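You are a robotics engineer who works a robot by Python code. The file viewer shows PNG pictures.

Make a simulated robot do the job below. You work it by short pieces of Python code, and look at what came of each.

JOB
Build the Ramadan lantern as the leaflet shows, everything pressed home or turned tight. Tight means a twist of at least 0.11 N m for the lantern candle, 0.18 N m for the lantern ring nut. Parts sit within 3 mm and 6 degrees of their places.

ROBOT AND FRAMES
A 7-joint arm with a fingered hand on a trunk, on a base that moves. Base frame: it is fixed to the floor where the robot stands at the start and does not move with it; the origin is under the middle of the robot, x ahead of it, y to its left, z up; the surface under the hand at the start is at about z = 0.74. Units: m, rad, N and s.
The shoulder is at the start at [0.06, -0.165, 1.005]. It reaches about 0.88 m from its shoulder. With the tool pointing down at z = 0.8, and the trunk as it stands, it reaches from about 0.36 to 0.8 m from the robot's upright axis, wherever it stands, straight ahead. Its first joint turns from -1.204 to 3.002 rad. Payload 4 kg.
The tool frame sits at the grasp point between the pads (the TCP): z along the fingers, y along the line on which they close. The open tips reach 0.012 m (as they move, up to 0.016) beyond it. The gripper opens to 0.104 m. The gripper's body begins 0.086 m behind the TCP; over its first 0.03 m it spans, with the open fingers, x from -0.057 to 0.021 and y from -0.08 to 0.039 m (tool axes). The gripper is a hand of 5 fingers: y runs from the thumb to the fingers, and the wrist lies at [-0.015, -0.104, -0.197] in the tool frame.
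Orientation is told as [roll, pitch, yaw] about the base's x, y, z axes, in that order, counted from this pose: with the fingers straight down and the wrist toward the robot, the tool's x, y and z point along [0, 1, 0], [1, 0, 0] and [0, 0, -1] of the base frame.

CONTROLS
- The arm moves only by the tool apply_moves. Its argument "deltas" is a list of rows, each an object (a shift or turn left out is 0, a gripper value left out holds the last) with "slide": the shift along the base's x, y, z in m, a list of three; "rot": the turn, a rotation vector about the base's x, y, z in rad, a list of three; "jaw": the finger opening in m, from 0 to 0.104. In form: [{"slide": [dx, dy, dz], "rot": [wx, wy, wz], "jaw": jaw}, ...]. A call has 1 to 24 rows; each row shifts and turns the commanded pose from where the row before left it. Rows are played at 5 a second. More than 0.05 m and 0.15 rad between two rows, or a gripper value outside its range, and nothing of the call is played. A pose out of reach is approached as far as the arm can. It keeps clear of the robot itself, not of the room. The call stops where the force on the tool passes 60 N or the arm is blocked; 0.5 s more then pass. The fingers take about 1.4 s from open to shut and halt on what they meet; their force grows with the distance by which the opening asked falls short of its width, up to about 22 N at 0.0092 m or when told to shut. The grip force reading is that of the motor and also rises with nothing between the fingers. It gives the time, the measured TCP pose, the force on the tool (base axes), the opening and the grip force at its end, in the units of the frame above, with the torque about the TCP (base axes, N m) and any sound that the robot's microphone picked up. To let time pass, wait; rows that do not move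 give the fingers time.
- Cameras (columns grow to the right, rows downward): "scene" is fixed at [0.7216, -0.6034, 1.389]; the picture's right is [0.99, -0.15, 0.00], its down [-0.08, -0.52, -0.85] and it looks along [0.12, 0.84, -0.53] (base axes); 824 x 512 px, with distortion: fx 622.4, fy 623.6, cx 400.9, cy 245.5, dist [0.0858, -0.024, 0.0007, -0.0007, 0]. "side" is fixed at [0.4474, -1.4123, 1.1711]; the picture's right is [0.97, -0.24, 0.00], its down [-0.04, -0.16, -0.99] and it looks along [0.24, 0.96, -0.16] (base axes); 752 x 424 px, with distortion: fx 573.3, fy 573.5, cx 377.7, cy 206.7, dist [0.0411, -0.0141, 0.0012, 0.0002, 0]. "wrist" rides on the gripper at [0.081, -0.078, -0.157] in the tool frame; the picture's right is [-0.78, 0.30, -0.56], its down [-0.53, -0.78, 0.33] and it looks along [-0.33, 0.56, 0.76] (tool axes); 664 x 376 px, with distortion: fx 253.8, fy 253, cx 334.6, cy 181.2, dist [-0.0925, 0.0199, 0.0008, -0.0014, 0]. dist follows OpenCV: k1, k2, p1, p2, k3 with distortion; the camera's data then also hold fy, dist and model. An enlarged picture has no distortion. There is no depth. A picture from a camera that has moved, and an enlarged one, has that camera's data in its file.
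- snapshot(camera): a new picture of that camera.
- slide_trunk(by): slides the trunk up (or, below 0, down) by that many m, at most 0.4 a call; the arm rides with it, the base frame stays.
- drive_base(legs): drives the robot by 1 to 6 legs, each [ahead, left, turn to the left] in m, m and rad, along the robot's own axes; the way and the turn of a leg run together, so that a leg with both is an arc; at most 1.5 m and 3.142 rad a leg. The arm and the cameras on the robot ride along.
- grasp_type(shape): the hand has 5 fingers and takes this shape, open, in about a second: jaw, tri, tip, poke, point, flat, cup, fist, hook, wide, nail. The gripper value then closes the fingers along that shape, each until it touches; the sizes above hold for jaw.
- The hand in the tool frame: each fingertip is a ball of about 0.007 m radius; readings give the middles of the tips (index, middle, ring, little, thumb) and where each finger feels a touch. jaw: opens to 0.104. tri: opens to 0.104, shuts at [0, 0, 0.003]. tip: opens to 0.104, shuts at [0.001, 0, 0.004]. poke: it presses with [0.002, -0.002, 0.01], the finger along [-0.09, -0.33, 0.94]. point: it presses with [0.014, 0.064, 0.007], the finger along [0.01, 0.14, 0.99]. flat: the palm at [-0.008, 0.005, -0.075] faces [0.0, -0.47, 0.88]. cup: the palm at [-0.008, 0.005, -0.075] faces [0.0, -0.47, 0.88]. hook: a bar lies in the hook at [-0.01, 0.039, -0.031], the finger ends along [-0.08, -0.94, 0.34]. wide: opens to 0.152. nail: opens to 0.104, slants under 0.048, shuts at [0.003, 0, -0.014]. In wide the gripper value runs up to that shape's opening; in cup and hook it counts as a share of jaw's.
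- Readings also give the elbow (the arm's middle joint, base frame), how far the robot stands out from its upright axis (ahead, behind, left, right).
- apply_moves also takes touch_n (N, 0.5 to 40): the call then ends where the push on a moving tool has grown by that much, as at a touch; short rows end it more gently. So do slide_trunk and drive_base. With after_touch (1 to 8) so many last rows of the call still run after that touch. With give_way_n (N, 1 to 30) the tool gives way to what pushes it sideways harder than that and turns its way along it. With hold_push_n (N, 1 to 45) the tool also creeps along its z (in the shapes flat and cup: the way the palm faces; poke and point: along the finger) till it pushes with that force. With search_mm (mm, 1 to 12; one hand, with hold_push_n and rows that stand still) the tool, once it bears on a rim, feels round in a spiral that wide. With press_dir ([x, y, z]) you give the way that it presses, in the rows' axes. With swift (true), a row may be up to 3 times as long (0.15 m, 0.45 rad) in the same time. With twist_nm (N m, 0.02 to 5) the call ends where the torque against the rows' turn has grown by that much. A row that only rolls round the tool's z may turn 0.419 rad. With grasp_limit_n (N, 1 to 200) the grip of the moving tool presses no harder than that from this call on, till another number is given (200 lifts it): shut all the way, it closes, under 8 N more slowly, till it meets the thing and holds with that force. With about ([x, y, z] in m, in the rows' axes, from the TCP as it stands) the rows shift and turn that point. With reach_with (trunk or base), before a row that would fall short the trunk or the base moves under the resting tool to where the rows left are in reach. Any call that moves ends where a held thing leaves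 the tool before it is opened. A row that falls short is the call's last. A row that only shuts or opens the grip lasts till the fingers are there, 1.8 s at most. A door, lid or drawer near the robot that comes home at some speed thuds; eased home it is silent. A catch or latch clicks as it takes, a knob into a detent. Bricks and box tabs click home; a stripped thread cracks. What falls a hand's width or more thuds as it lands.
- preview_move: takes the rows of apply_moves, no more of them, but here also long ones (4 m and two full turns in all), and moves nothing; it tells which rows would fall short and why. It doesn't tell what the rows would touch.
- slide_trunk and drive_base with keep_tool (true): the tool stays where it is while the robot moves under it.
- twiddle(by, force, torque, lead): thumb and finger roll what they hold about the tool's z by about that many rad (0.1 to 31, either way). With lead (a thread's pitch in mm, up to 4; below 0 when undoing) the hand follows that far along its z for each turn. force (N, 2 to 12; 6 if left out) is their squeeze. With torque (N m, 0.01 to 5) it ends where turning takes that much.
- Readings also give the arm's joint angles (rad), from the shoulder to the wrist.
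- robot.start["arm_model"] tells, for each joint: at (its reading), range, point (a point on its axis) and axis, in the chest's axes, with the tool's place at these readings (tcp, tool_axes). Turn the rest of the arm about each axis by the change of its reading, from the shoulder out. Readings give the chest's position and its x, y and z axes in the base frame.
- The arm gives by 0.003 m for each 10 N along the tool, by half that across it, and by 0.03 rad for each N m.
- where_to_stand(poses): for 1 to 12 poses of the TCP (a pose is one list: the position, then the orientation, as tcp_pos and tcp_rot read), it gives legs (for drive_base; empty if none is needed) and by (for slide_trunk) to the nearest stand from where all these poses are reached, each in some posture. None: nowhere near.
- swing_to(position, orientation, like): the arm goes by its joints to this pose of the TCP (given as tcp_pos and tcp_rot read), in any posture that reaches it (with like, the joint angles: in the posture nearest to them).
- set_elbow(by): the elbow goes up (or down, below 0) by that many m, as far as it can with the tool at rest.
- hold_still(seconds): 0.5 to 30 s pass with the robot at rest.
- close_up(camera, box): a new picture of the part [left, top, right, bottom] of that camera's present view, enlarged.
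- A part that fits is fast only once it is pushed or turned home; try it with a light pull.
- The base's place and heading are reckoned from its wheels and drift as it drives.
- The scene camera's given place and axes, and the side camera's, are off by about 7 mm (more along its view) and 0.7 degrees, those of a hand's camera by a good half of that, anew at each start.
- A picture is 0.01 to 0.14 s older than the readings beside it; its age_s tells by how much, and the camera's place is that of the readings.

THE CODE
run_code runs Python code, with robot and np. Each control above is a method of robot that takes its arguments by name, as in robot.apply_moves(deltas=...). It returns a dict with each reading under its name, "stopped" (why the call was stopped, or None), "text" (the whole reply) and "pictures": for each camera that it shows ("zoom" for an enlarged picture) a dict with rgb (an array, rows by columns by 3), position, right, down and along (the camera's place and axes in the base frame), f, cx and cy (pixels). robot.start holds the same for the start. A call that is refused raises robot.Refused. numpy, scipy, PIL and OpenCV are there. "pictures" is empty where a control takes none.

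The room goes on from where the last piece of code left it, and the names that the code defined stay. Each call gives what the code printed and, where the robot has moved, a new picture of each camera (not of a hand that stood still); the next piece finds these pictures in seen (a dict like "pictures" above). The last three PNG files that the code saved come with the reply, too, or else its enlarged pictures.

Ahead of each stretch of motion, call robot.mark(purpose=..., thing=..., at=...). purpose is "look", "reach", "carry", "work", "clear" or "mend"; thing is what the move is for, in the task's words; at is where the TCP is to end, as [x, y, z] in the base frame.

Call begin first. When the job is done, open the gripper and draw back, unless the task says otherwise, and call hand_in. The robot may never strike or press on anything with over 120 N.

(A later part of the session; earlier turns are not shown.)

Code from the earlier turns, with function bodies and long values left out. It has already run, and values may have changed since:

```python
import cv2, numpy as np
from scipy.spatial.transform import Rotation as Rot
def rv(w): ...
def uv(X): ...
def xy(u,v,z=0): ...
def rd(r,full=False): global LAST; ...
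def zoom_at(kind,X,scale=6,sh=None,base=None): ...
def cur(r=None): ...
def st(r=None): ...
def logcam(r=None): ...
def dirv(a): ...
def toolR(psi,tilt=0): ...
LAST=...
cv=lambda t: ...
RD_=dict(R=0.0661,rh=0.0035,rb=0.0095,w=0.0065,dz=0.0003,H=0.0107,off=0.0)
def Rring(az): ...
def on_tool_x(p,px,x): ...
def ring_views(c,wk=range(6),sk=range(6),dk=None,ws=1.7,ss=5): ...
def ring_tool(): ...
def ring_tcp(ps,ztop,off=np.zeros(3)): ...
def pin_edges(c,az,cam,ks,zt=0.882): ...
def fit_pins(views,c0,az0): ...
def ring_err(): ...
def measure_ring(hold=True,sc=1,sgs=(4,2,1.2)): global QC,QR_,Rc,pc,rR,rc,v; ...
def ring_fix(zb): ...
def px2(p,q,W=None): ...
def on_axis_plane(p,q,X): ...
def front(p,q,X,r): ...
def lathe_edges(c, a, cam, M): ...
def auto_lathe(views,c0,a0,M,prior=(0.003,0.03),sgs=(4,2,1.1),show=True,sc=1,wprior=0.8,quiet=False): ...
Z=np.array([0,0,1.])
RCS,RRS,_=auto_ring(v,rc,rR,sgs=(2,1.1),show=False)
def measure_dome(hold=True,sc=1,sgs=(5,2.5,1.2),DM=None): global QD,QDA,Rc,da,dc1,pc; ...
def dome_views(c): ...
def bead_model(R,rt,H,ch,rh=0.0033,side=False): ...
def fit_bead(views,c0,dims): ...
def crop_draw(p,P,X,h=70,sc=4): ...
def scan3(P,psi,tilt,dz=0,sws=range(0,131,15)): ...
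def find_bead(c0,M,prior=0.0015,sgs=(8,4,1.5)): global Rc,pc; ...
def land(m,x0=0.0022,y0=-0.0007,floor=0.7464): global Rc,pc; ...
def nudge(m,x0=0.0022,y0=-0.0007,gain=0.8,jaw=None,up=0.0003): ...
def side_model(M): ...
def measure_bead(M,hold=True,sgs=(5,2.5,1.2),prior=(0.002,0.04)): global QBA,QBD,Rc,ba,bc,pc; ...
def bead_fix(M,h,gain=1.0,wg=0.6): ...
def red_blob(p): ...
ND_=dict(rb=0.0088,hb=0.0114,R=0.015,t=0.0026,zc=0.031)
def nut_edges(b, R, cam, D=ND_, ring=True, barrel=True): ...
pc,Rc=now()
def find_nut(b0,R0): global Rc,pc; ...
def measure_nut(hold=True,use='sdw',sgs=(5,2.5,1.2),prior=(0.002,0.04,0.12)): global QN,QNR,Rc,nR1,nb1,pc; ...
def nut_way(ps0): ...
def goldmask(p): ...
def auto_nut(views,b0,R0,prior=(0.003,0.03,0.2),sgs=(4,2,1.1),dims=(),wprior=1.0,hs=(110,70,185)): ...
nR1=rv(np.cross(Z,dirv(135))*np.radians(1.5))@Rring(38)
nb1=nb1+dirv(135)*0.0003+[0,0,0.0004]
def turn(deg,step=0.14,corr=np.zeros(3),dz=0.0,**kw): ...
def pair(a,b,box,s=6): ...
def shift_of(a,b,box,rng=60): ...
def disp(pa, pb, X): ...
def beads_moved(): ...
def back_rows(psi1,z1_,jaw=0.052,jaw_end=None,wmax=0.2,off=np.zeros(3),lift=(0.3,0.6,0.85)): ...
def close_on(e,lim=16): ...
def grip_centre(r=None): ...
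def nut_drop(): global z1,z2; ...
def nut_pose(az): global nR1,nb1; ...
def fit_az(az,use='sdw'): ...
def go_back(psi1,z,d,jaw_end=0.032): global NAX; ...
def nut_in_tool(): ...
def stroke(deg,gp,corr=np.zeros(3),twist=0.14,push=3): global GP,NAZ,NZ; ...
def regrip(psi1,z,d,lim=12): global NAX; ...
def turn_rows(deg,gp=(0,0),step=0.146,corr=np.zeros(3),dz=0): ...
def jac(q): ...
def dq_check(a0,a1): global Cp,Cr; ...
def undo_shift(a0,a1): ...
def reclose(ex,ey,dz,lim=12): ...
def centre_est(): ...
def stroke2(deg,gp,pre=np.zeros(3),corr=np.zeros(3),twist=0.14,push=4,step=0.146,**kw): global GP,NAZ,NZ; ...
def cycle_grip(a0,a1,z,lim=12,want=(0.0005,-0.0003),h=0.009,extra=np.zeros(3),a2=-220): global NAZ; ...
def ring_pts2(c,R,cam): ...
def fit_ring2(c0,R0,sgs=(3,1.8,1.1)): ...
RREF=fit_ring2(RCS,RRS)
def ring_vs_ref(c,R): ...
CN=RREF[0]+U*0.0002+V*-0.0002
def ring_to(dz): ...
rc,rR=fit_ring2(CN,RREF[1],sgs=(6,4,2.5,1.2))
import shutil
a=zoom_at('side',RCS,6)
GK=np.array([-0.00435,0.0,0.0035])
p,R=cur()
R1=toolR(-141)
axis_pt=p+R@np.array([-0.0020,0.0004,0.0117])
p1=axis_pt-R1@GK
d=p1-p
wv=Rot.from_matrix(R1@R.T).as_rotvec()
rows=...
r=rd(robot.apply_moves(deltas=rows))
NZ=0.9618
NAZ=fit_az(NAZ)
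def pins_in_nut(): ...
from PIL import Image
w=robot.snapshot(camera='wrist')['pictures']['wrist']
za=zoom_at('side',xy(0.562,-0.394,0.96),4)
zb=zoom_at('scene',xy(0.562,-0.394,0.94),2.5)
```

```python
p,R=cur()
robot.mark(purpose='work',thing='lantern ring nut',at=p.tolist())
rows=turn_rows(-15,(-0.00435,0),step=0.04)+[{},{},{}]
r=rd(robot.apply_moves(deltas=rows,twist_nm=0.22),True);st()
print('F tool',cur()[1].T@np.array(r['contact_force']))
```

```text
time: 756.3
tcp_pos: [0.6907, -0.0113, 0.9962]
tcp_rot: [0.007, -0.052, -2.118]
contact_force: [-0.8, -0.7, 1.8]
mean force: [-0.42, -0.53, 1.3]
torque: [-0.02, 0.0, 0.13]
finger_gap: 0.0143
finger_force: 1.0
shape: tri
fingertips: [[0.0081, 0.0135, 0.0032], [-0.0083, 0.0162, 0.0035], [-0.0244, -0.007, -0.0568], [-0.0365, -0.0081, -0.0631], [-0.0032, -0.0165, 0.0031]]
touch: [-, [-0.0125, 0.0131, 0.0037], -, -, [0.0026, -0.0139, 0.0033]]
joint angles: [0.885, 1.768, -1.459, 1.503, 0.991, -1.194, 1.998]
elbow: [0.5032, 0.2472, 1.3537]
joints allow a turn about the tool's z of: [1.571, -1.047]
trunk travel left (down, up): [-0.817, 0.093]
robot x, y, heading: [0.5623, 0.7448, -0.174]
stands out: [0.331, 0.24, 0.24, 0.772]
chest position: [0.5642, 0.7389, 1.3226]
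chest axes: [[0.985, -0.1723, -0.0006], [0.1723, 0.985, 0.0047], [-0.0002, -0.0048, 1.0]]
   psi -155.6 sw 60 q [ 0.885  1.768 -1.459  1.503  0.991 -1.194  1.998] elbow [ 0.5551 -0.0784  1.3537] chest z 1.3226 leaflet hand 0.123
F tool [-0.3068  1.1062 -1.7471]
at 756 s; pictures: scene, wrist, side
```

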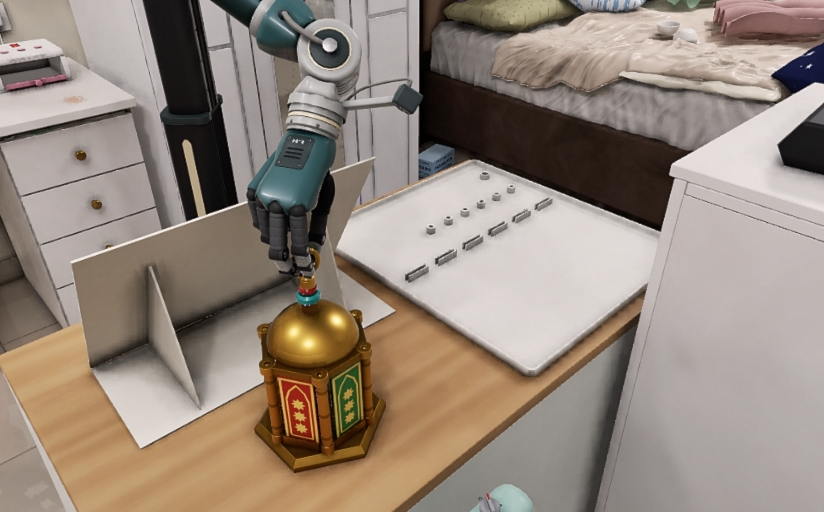

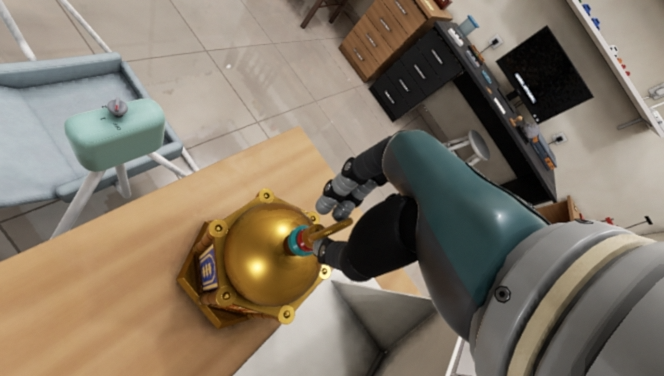

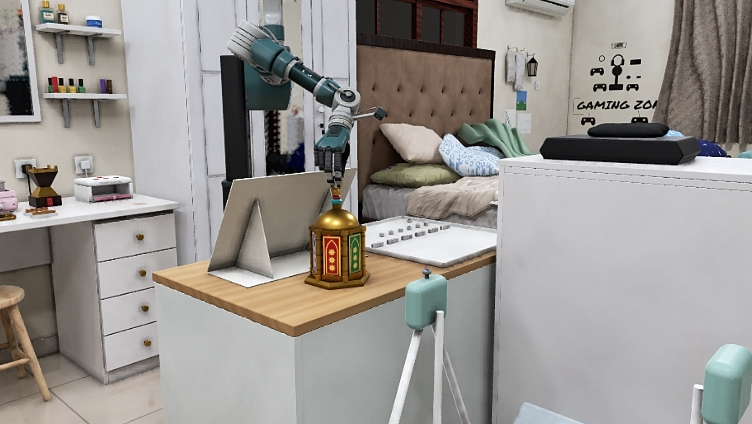

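```python
print(NAZ,NZ)
a=fit_az(NAZ);print('nut az',a)
c=centre_est();q=pins_in_nut()
```

```text
-15.33874311887724 0.9618
nut underside [ 0.5617 -0.3943  0.9617] az -16.9 lean uv [0.1 0.6] match [0.69, 0.67, 0.69] wrist off [ 1.   0.  -0.7]
   in tool [-0.0051 -0.0014  0.0336] axis [-0.001   0.048  -0.9988] yaw -48.8 | underside - rod tip mm [-0.5 -0.5 -6.8]
nut az -16.896839443991958
nut axis in tool mm [-4.3 -1.9 25.2]
index, middle, thumb in the ring frame [[-2.4, -19.1, 0.6], [-15.2, -8.6, 0.4], [12.7, 9.1, -0.8]]
at 756 s; pictures: a.png
```

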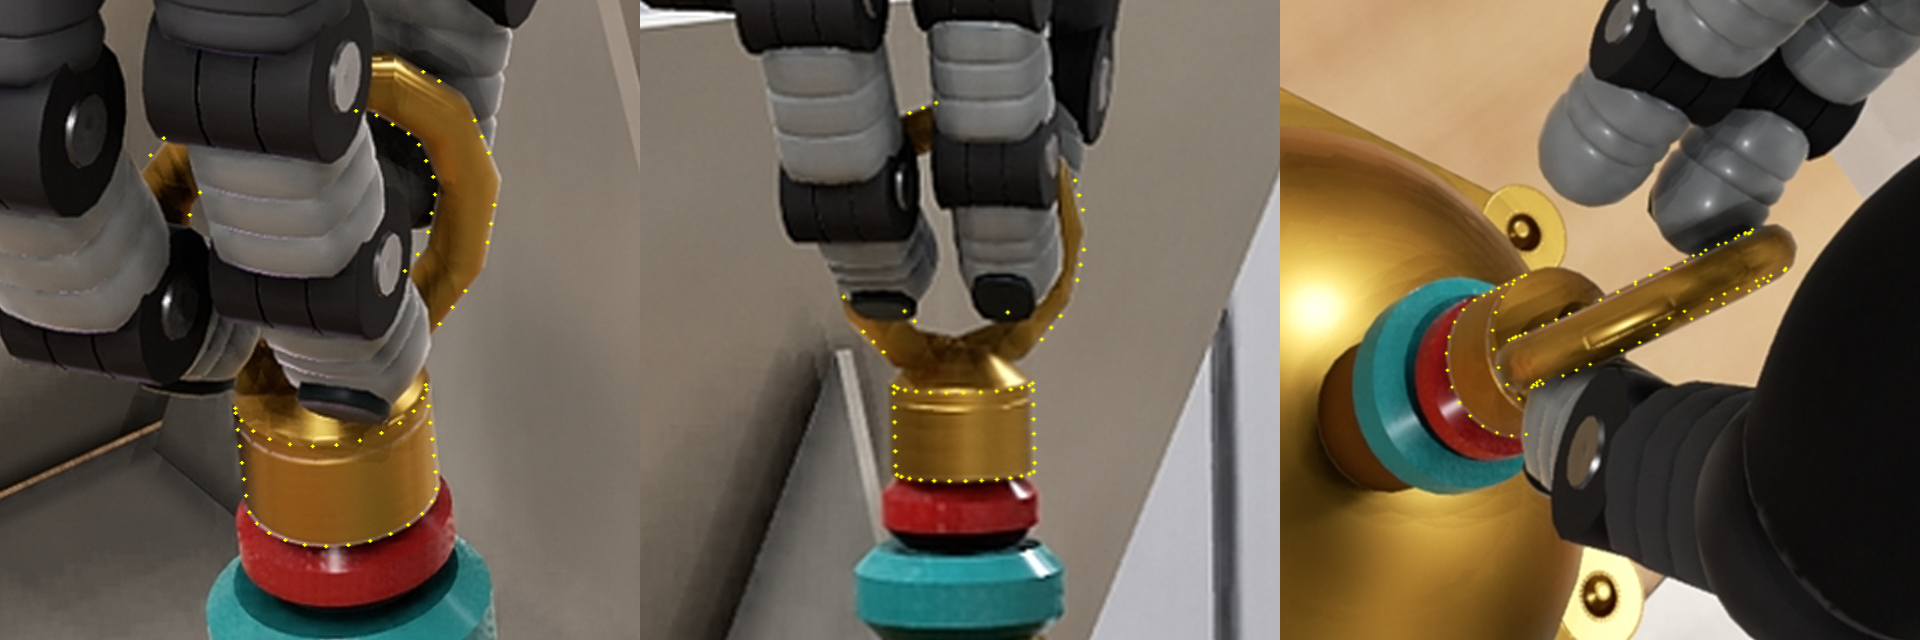

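```python
rows=turn_rows(-13,(-0.0045,-0.0007),step=0.035,corr=nR1[:,0]*0.0007)+[{},{},{}]
r=rd(robot.apply_moves(deltas=rows,twist_nm=0.12),True);st()
print('F tool',cur()[1].T@np.array(r['contact_force']))
a=fit_az(-17);print('nut az',a)
c=centre_est();q=pins_in_nut()
```

```text
time: 759.8
tcp_pos: [0.6904, -0.0108, 0.9951]
tcp_rot: [0.0, -0.054, -2.34]
contact_force: [0.5, -0.5, 1.6]
mean force: [-0.36, -1.42, 1.33]
torque: [0.01, 0.01, 0.14]
finger_gap: 0.0147
finger_force: 0.4
shape: tri
fingertips: [[0.0081, 0.0135, 0.0032], [-0.0079, 0.0177, 0.0049], [-0.0244, -0.007, -0.0568], [-0.0365, -0.0081, -0.0631], [-0.0048, -0.0177, 0.0035]]
touch: [-, [-0.0112, 0.0147, 0.0045], -, -, [0.0008, -0.0147, 0.0033]]
joint angles: [0.897, 1.696, -1.419, 1.408, 1.056, -1.358, 2.094]
elbow: [0.5184, 0.2398, 1.3385]
joints allow a turn about the tool's z of: [1.222, -1.222]
trunk travel left (down, up): [-0.817, 0.093]
robot x, y, heading: [0.5623, 0.7448, -0.174]
stands out: [0.356, 0.24, 0.24, 0.769]
chest position: [0.5643, 0.7387, 1.3226]
chest axes: [[0.9851, -0.1722, -0.0007], [0.1722, 0.985, 0.0049], [-0.0002, -0.0049, 1.0]]
   psi -168.3 sw 63 q [ 0.897  1.696 -1.419  1.408  1.056 -1.358  2.094] elbow [ 0.5635 -0.0931  1.3385] chest z 1.3226 leaflet hand 0.129
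F tool [ 0.707   0.0978 -1.597 ]
nut underside [ 0.562  -0.3944  0.9619] az -17.0 lean uv [0.2 0. ] match [0.65, 0.7, 0.48] wrist off [-0.   0.1  0.1]
   in tool [-0.0029 -0.0005  0.0343] axis [ 0.0009  0.0502 -0.9987] yaw -61.3 | underside - rod tip mm [-0.3 -0.6 -6.6]
nut az -17.009933697070956
nut axis in tool mm [-2.7  0.  25.2]
index, middle, thumb in the ring frame [[-5.6, -15.7, 0.5], [-17.0, -3.7, -1.0], [15.6, 10.6, -1.3]]
at 760 s; pictures: scene, wrist, side, a.png
```

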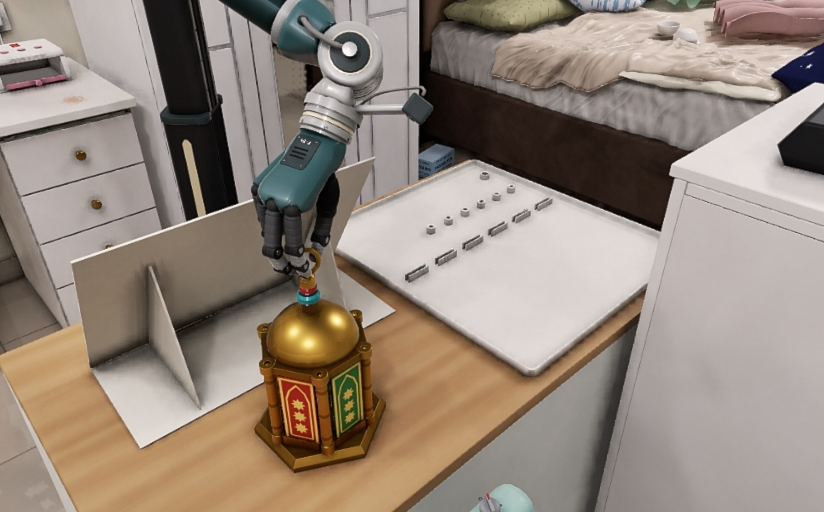

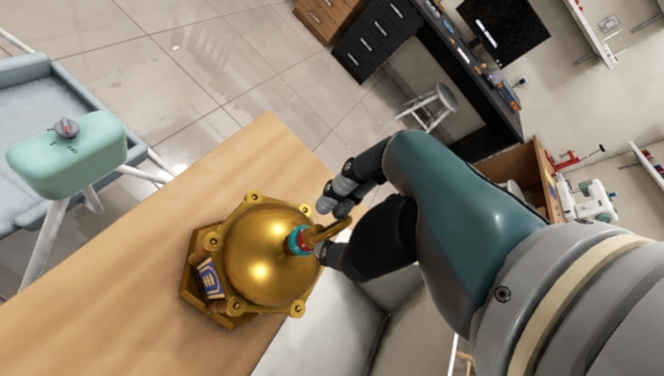

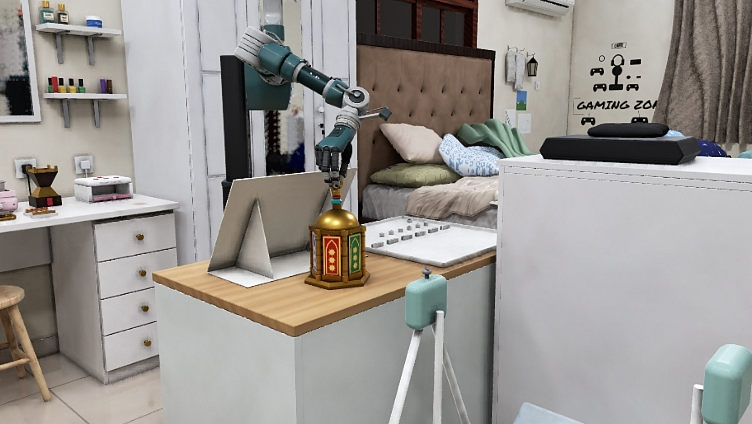

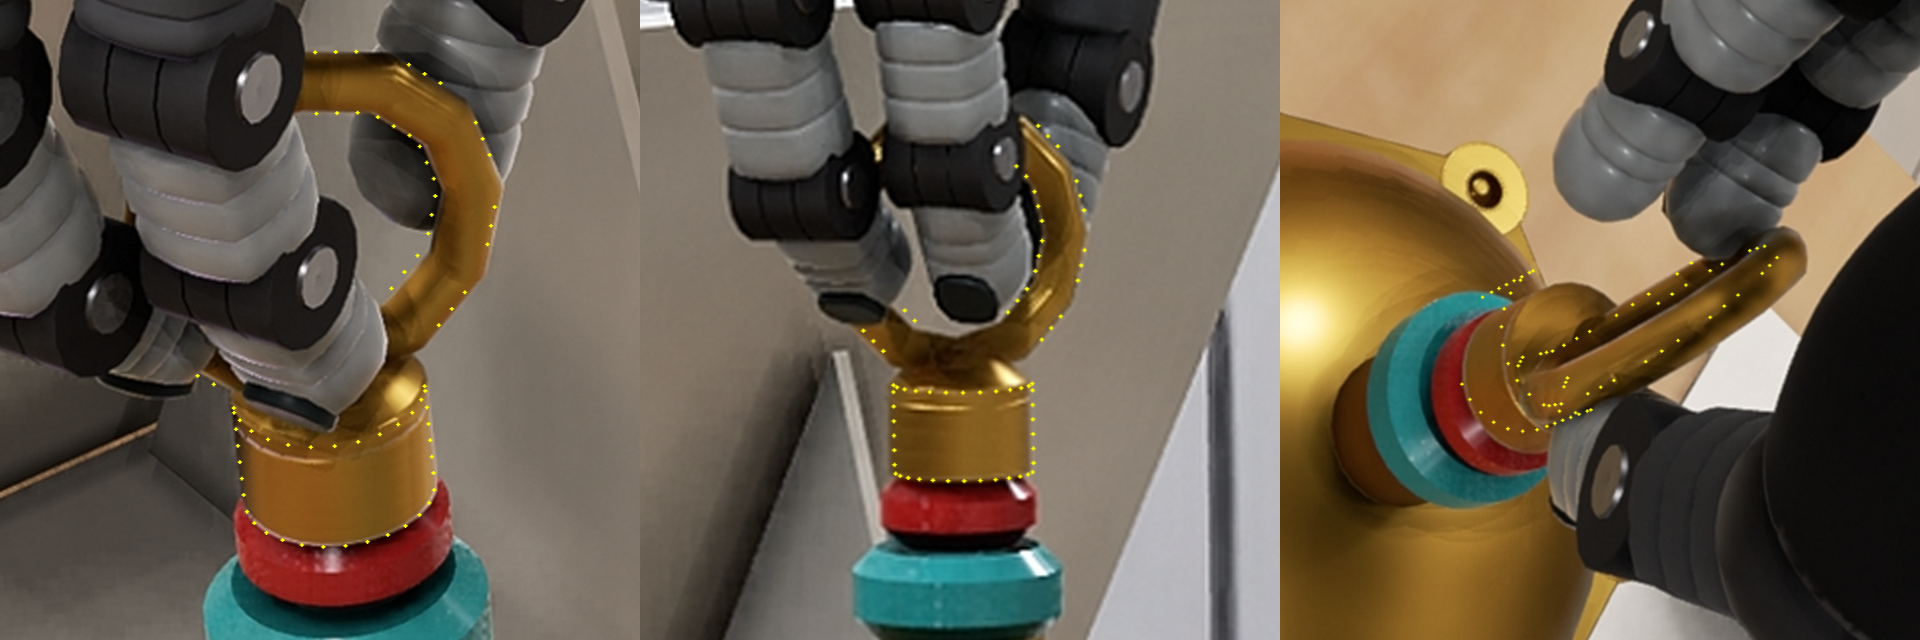

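```python
TT=[]
for i in range(5):
    r=robot.hold_still(seconds=0.5);TT.append(r['torque']+r['contact_force'])
TT=np.array(TT);print(TT,TT.mean(0));rd(r,True)
zw=zoom_at('wrist',nb1+Z*0.03,4);Image.fromarray(zw['rgb']).save('w.png')
```

```text
[[-0.01  0.    0.19 -0.1  -2.8   2.6 ]
 [-0.04  0.    0.19  0.   -1.8   2.3 ]
 [ 0.02  0.02  0.15  0.6  -2.3   1.9 ]
 [ 0.    0.06  0.19  0.   -1.7   1.8 ]
 [-0.02  0.02  0.2   0.1  -0.8   1.9 ]] [-0.01   0.02   0.184  0.12  -1.88   2.1  ]
time: 762.4
tcp_pos: [0.6904, -0.0107, 0.995]
tcp_rot: [-0.001, -0.054, -2.34]
contact_force: [0.1, -0.8, 1.9]
mean force: [-0.11, -1.7, 1.86]
torque: [-0.02, 0.02, 0.2]
finger_gap: 0.0147
finger_force: 0.4
shape: tri
fingertips: [[0.0081, 0.0135, 0.0032], [-0.0079, 0.0177, 0.0049], [-0.0244, -0.007, -0.0568], [-0.0365, -0.0081, -0.0631], [-0.0048, -0.0177, 0.0035]]
touch: [-, [-0.0109, 0.0141, 0.0043], -, -, [0.001, -0.0157, 0.0032]]
joint angles: [0.897, 1.696, -1.419, 1.408, 1.056, -1.358, 2.094]
elbow: [0.5184, 0.2398, 1.3385]
trunk travel left (down, up): [-0.817, 0.093]
robot x, y, heading: [0.5623, 0.7448, -0.174]
stands out: [0.356, 0.24, 0.24, 0.769]
chest position: [0.5643, 0.7387, 1.3226]
chest axes: [[0.9851, -0.1722, -0.0007], [0.1722, 0.985, 0.0049], [-0.0002, -0.0049, 1.0]]
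at 762 s; pictures: scene, wrist, side, w.png
```

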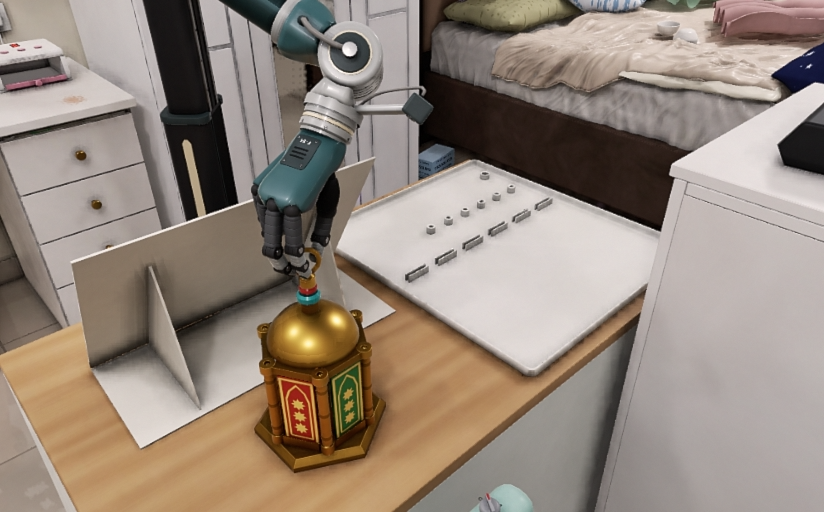

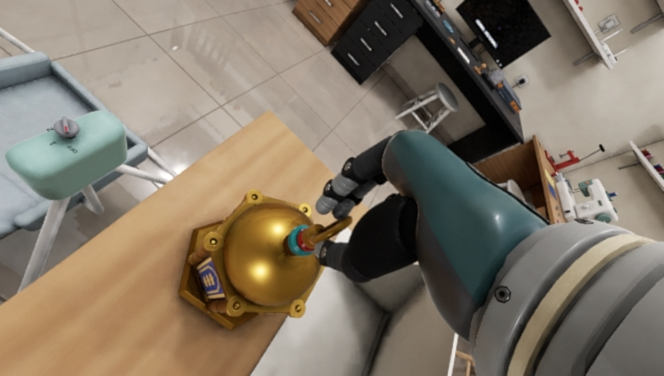

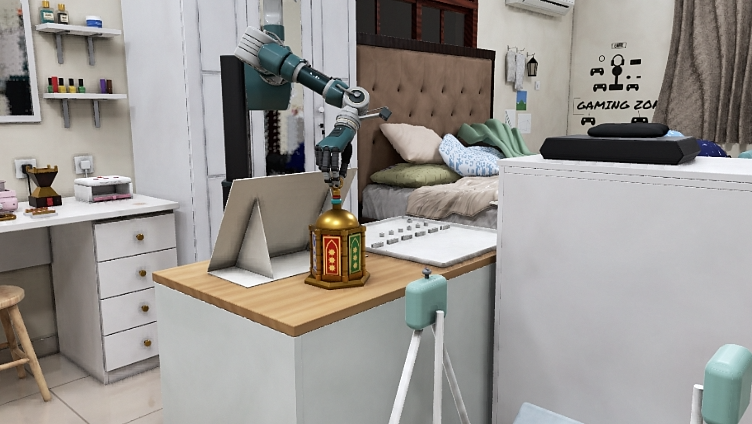

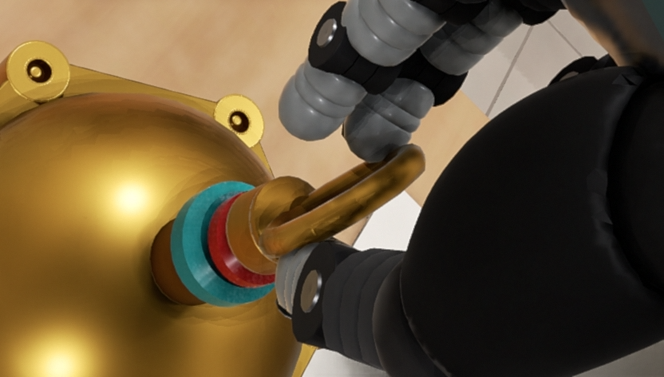

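```python
rows=turn_rows(-10,(-0.0048,-0.0005),step=0.035,corr=np.array([0,-0.0007,0]))+[{},{},{}]
r=rd(robot.apply_moves(deltas=rows),True);st()
TT=[r['torque']+r['contact_force']]
for i in range(3):
    r=robot.hold_still(seconds=0.5);TT.append(r['torque']+r['contact_force'])
TT=np.array(TT);print(TT,TT.mean(0));rd(r)
a=fit_az(-17,use='sd');print('nut az',a)
zw=zoom_at('wrist',nb1+Z*0.03,4);Image.fromarray(zw['rgb']).save('w.png')
```

```text
time: 764.2
tcp_pos: [0.6904, -0.0135, 0.9952]
tcp_rot: [0.0, -0.056, -2.525]
contact_force: [-2.5, 0.8, 1.1]
mean force: [-1.56, 1.41, 0.72]
torque: [-0.01, 0.03, 0.01]
finger_gap: 0.0151
finger_force: 0.6
shape: tri
fingertips: [[0.0081, 0.0135, 0.0032], [-0.0093, 0.016, 0.0041], [-0.0244, -0.007, -0.0568], [-0.036, -0.0081, -0.0626], [-0.0021, -0.0157, 0.0027]]
touch: [-, [-0.0045, 0.0123, 0.0033], -, -, [0.0053, -0.0187, 0.0003]]
joint angles: [0.911, 1.634, -1.389, 1.306, 1.11, -1.471, 2.168]
elbow: [0.5373, 0.236, 1.3242]
joints allow a turn about the tool's z of: [1.047, -1.396]
trunk travel left (down, up): [-0.817, 0.093]
robot x, y, heading: [0.5622, 0.7449, -0.174]
stands out: [0.376, 0.24, 0.24, 0.766]
chest position: [0.5641, 0.7391, 1.3226]
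chest axes: [[0.9851, -0.1722, -0.0005], [0.1722, 0.985, 0.0046], [-0.0003, -0.0046, 1.0]]
   psi -178.9 sw 66 q [ 0.911  1.634 -1.389  1.306  1.11  -1.471  2.168] elbow [ 0.577  -0.1068  1.3242] chest z 1.3226 leaflet hand 0.138
[[-0.01  0.03  0.01 -2.5   0.8   1.1 ]
 [-0.01  0.01  0.02 -2.1   1.3   0.8 ]
 [-0.01 -0.03 -0.01 -1.2   0.8   1.4 ]
 [ 0.    0.01  0.02 -2.9   0.8   0.7 ]] [-0.0075  0.005   0.01   -2.175   0.925   1.    ]
t 765.7 uvz [ 0.5634 -0.3992  0.9951] rpy [0.0, -0.056, -2.525] F [-2.9, 0.8, 0.7] T [0.0, 0.01, 0.02] gap 0.0151 0.7 stop: None
nut underside [ 0.5617 -0.3942  0.9618] az -14.4 lean uv [0.1 0. ] match [0.43, 0.35] wrist off [-0. -0. -0.]
   in tool [-0.0043 -0.0009  0.0339] axis [-0.0005  0.0532 -0.9986] yaw -74.4 | underside - rod tip mm [-0.6 -0.4 -6.7]
nut az -14.382314077209015
at 766 s; pictures: scene, wrist, side, a.png, w.png
```

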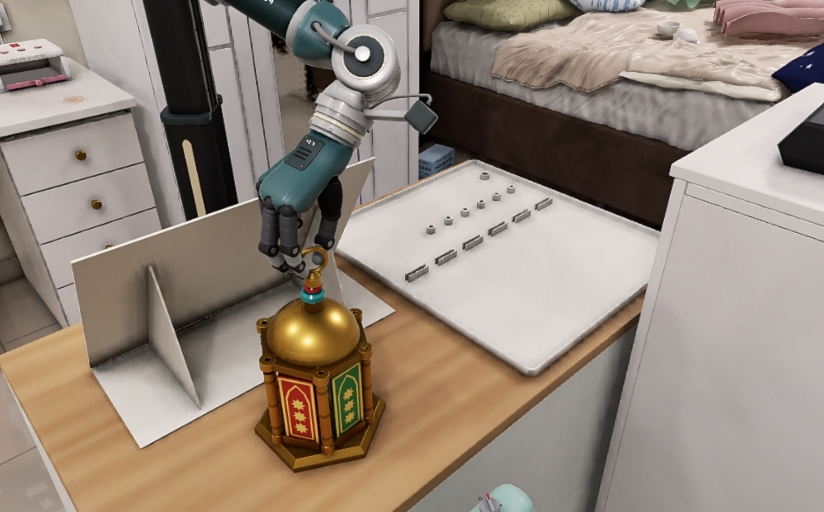

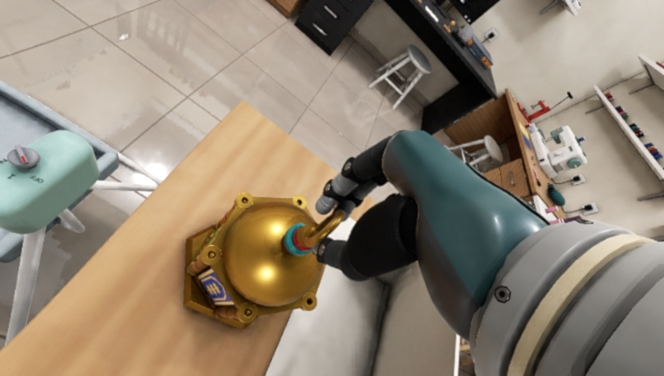

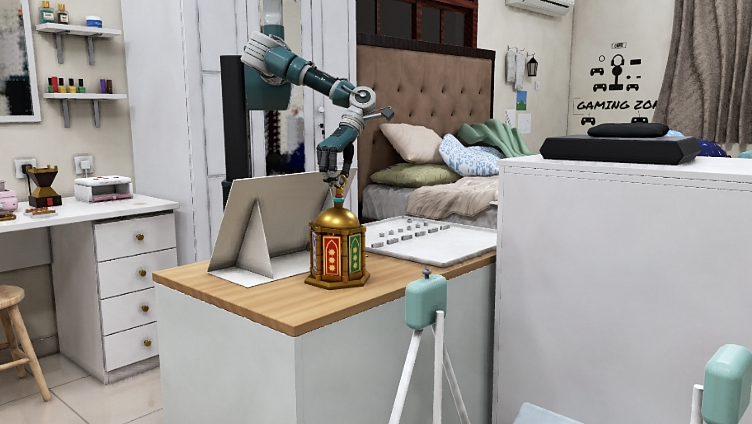

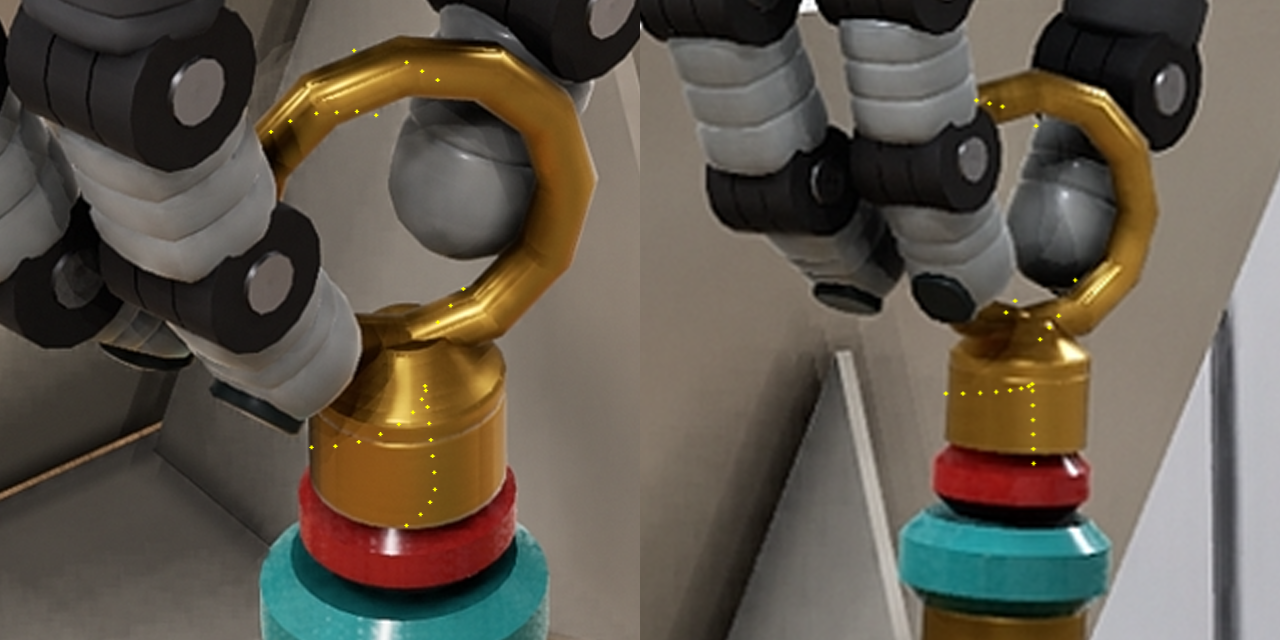

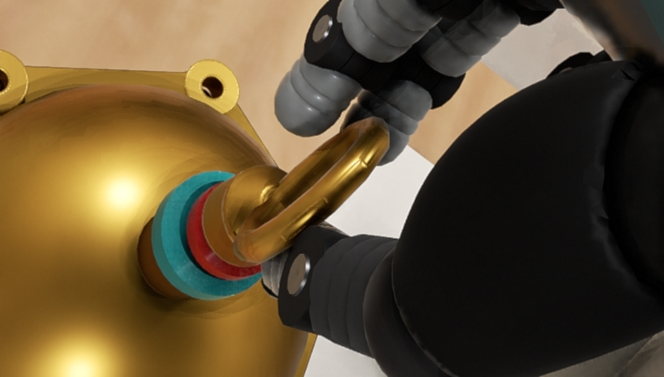

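```python
za=zoom_at('side',xy(0.562,-0.394,0.90),4);Image.fromarray(za['rgb']).resize((1504,848),Image.LANCZOS).save('s.png')
zb=zoom_at('scene',xy(0.562,-0.394,0.90),3);Image.fromarray(zb['rgb']).resize((1648,1024),Image.LANCZOS).save('c.png')
zw=zoom_at('wrist',xy(0.562,-0.394,0.92),2);Image.fromarray(zw['rgb']).resize((1328,752),Image.LANCZOS).save('w.png')
```

```text
at 766 s; pictures: s.png, c.png, w.png
```

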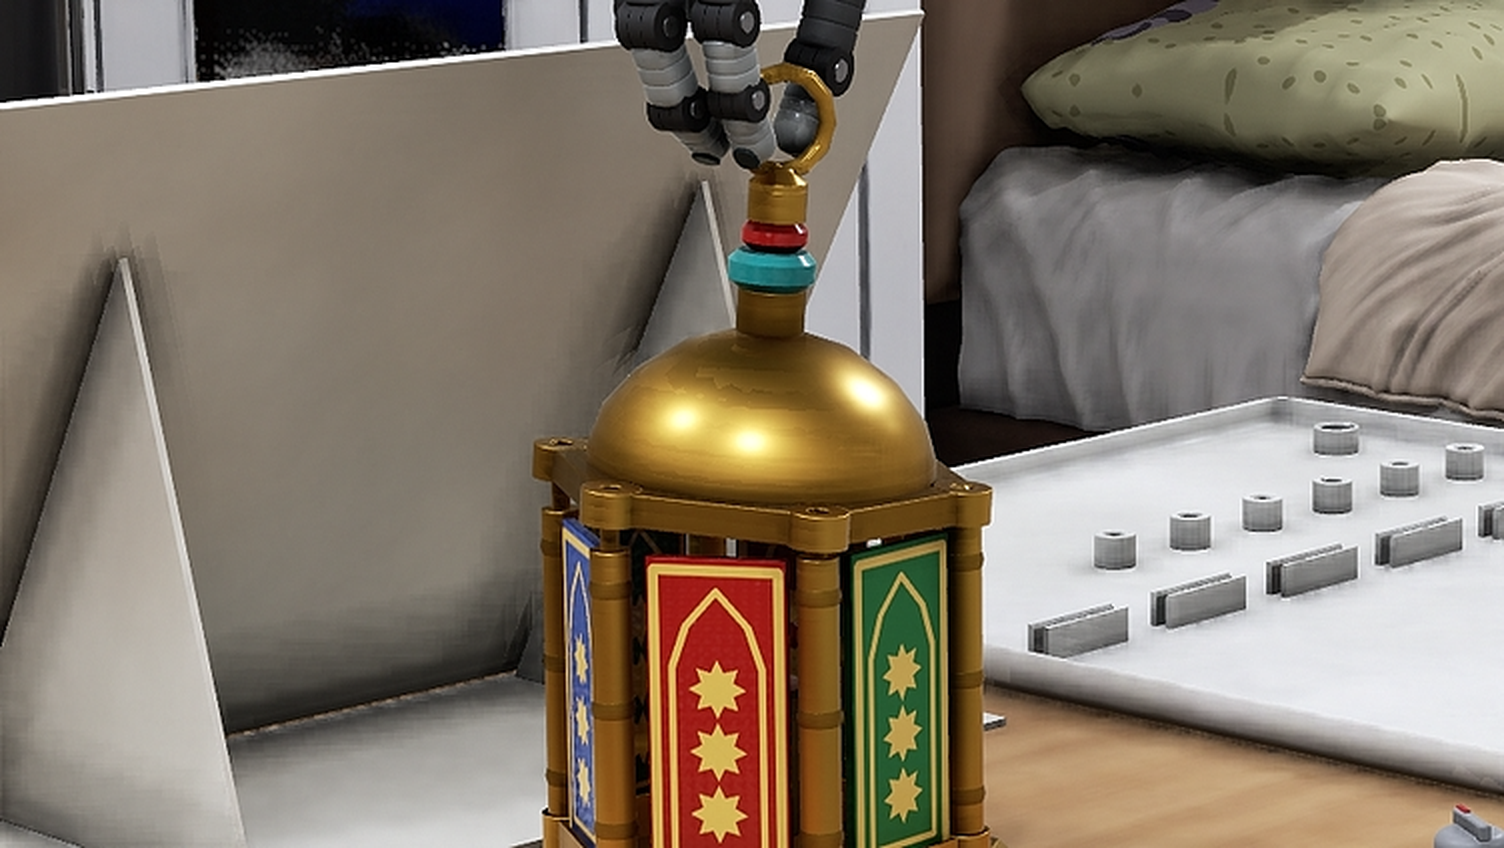

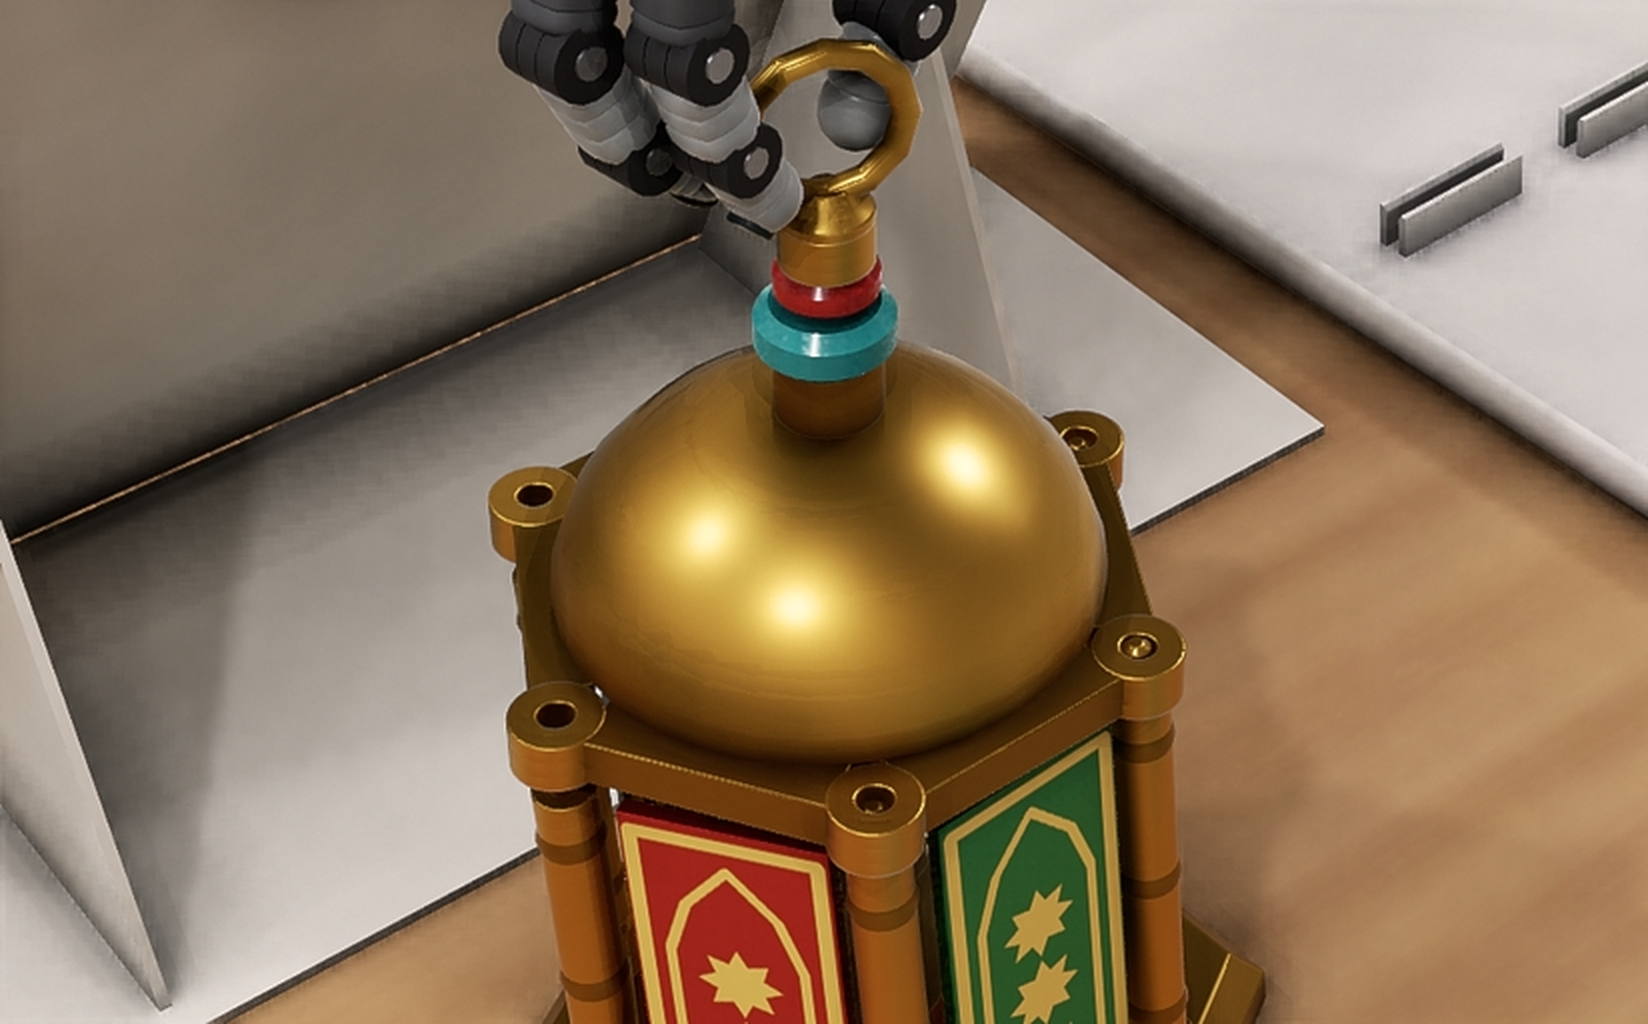

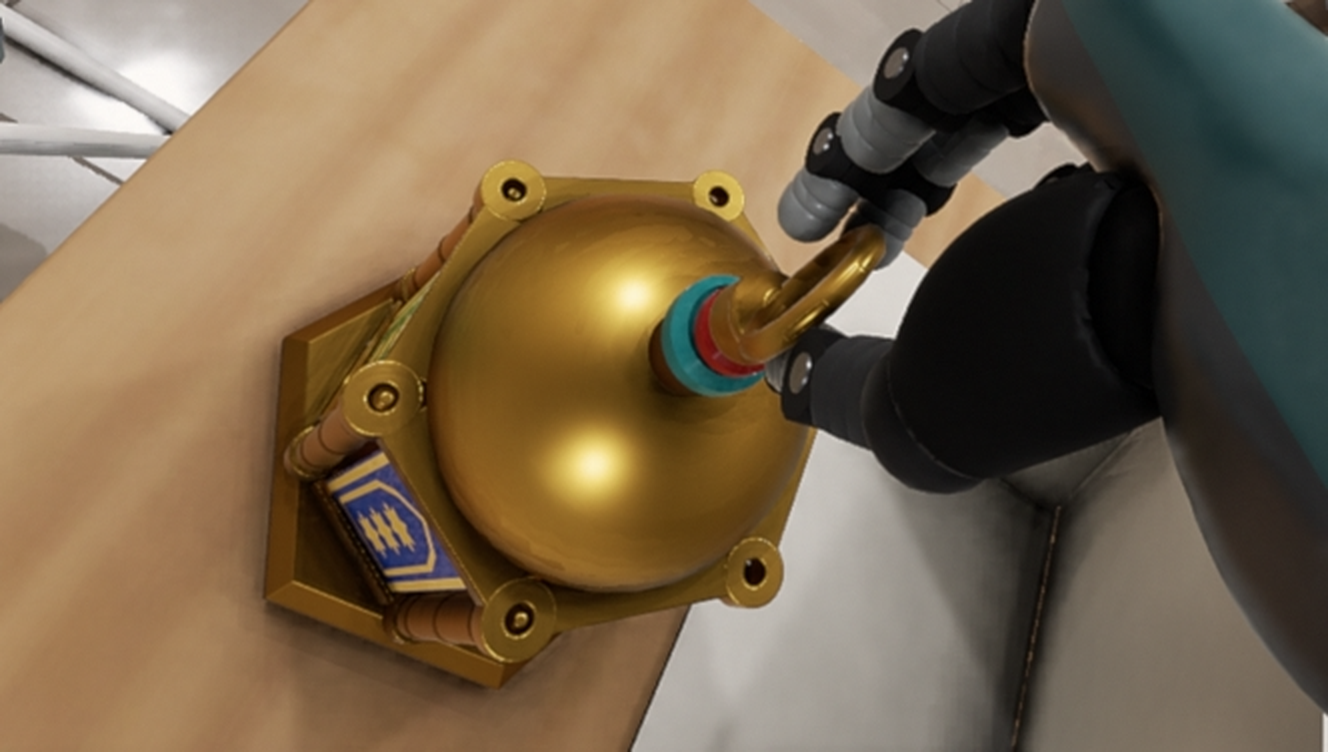

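```python
print(RD_,uv(CN),uv(RREF[0]))
d=dirv(-25);W=rv(np.cross(Z,d)*np.radians(4.3));piv=RREF[0]+d*0.062-Z*RD_['H']
c0=piv+W@(RREF[0]-piv);R0=W@RREF[1]
rc,rR=fit_ring2(c0,R0,sgs=(6,4,2.5,1.2));ring_vs_ref(rc,rR)
```

```text
{'R': 0.0662077201949896, 'rh': 0.0033818681720666705, 'rb': 0.009292858781451826, 'w': 0.006335780056347555, 'dz': 0.000408461662874791, 'H': 0.01063871718617521, 'off': -0.0016855138532436784} [ 0.562  -0.3937  0.8815] [ 0.5618 -0.3935  0.8815]
ring [ 0.5621 -0.3949  0.8869] az -119.94 lean [ 2.8  -3.09] match [0.72, 0.72, 0.61] wrist off [ 0.4  0.1 -0.1]
{0: [-0.3, -1.1, 2.3], 60: [0.2, -1.0, 7.3], 120: [0.3, -0.7, 10.5], 180: [-0.2, -0.4, 8.5], 240: [-0.6, -0.5, 3.5], 300: [-0.7, -0.9, 0.3]}
at 766 s; pictures: a.png, b.png, c.png
```

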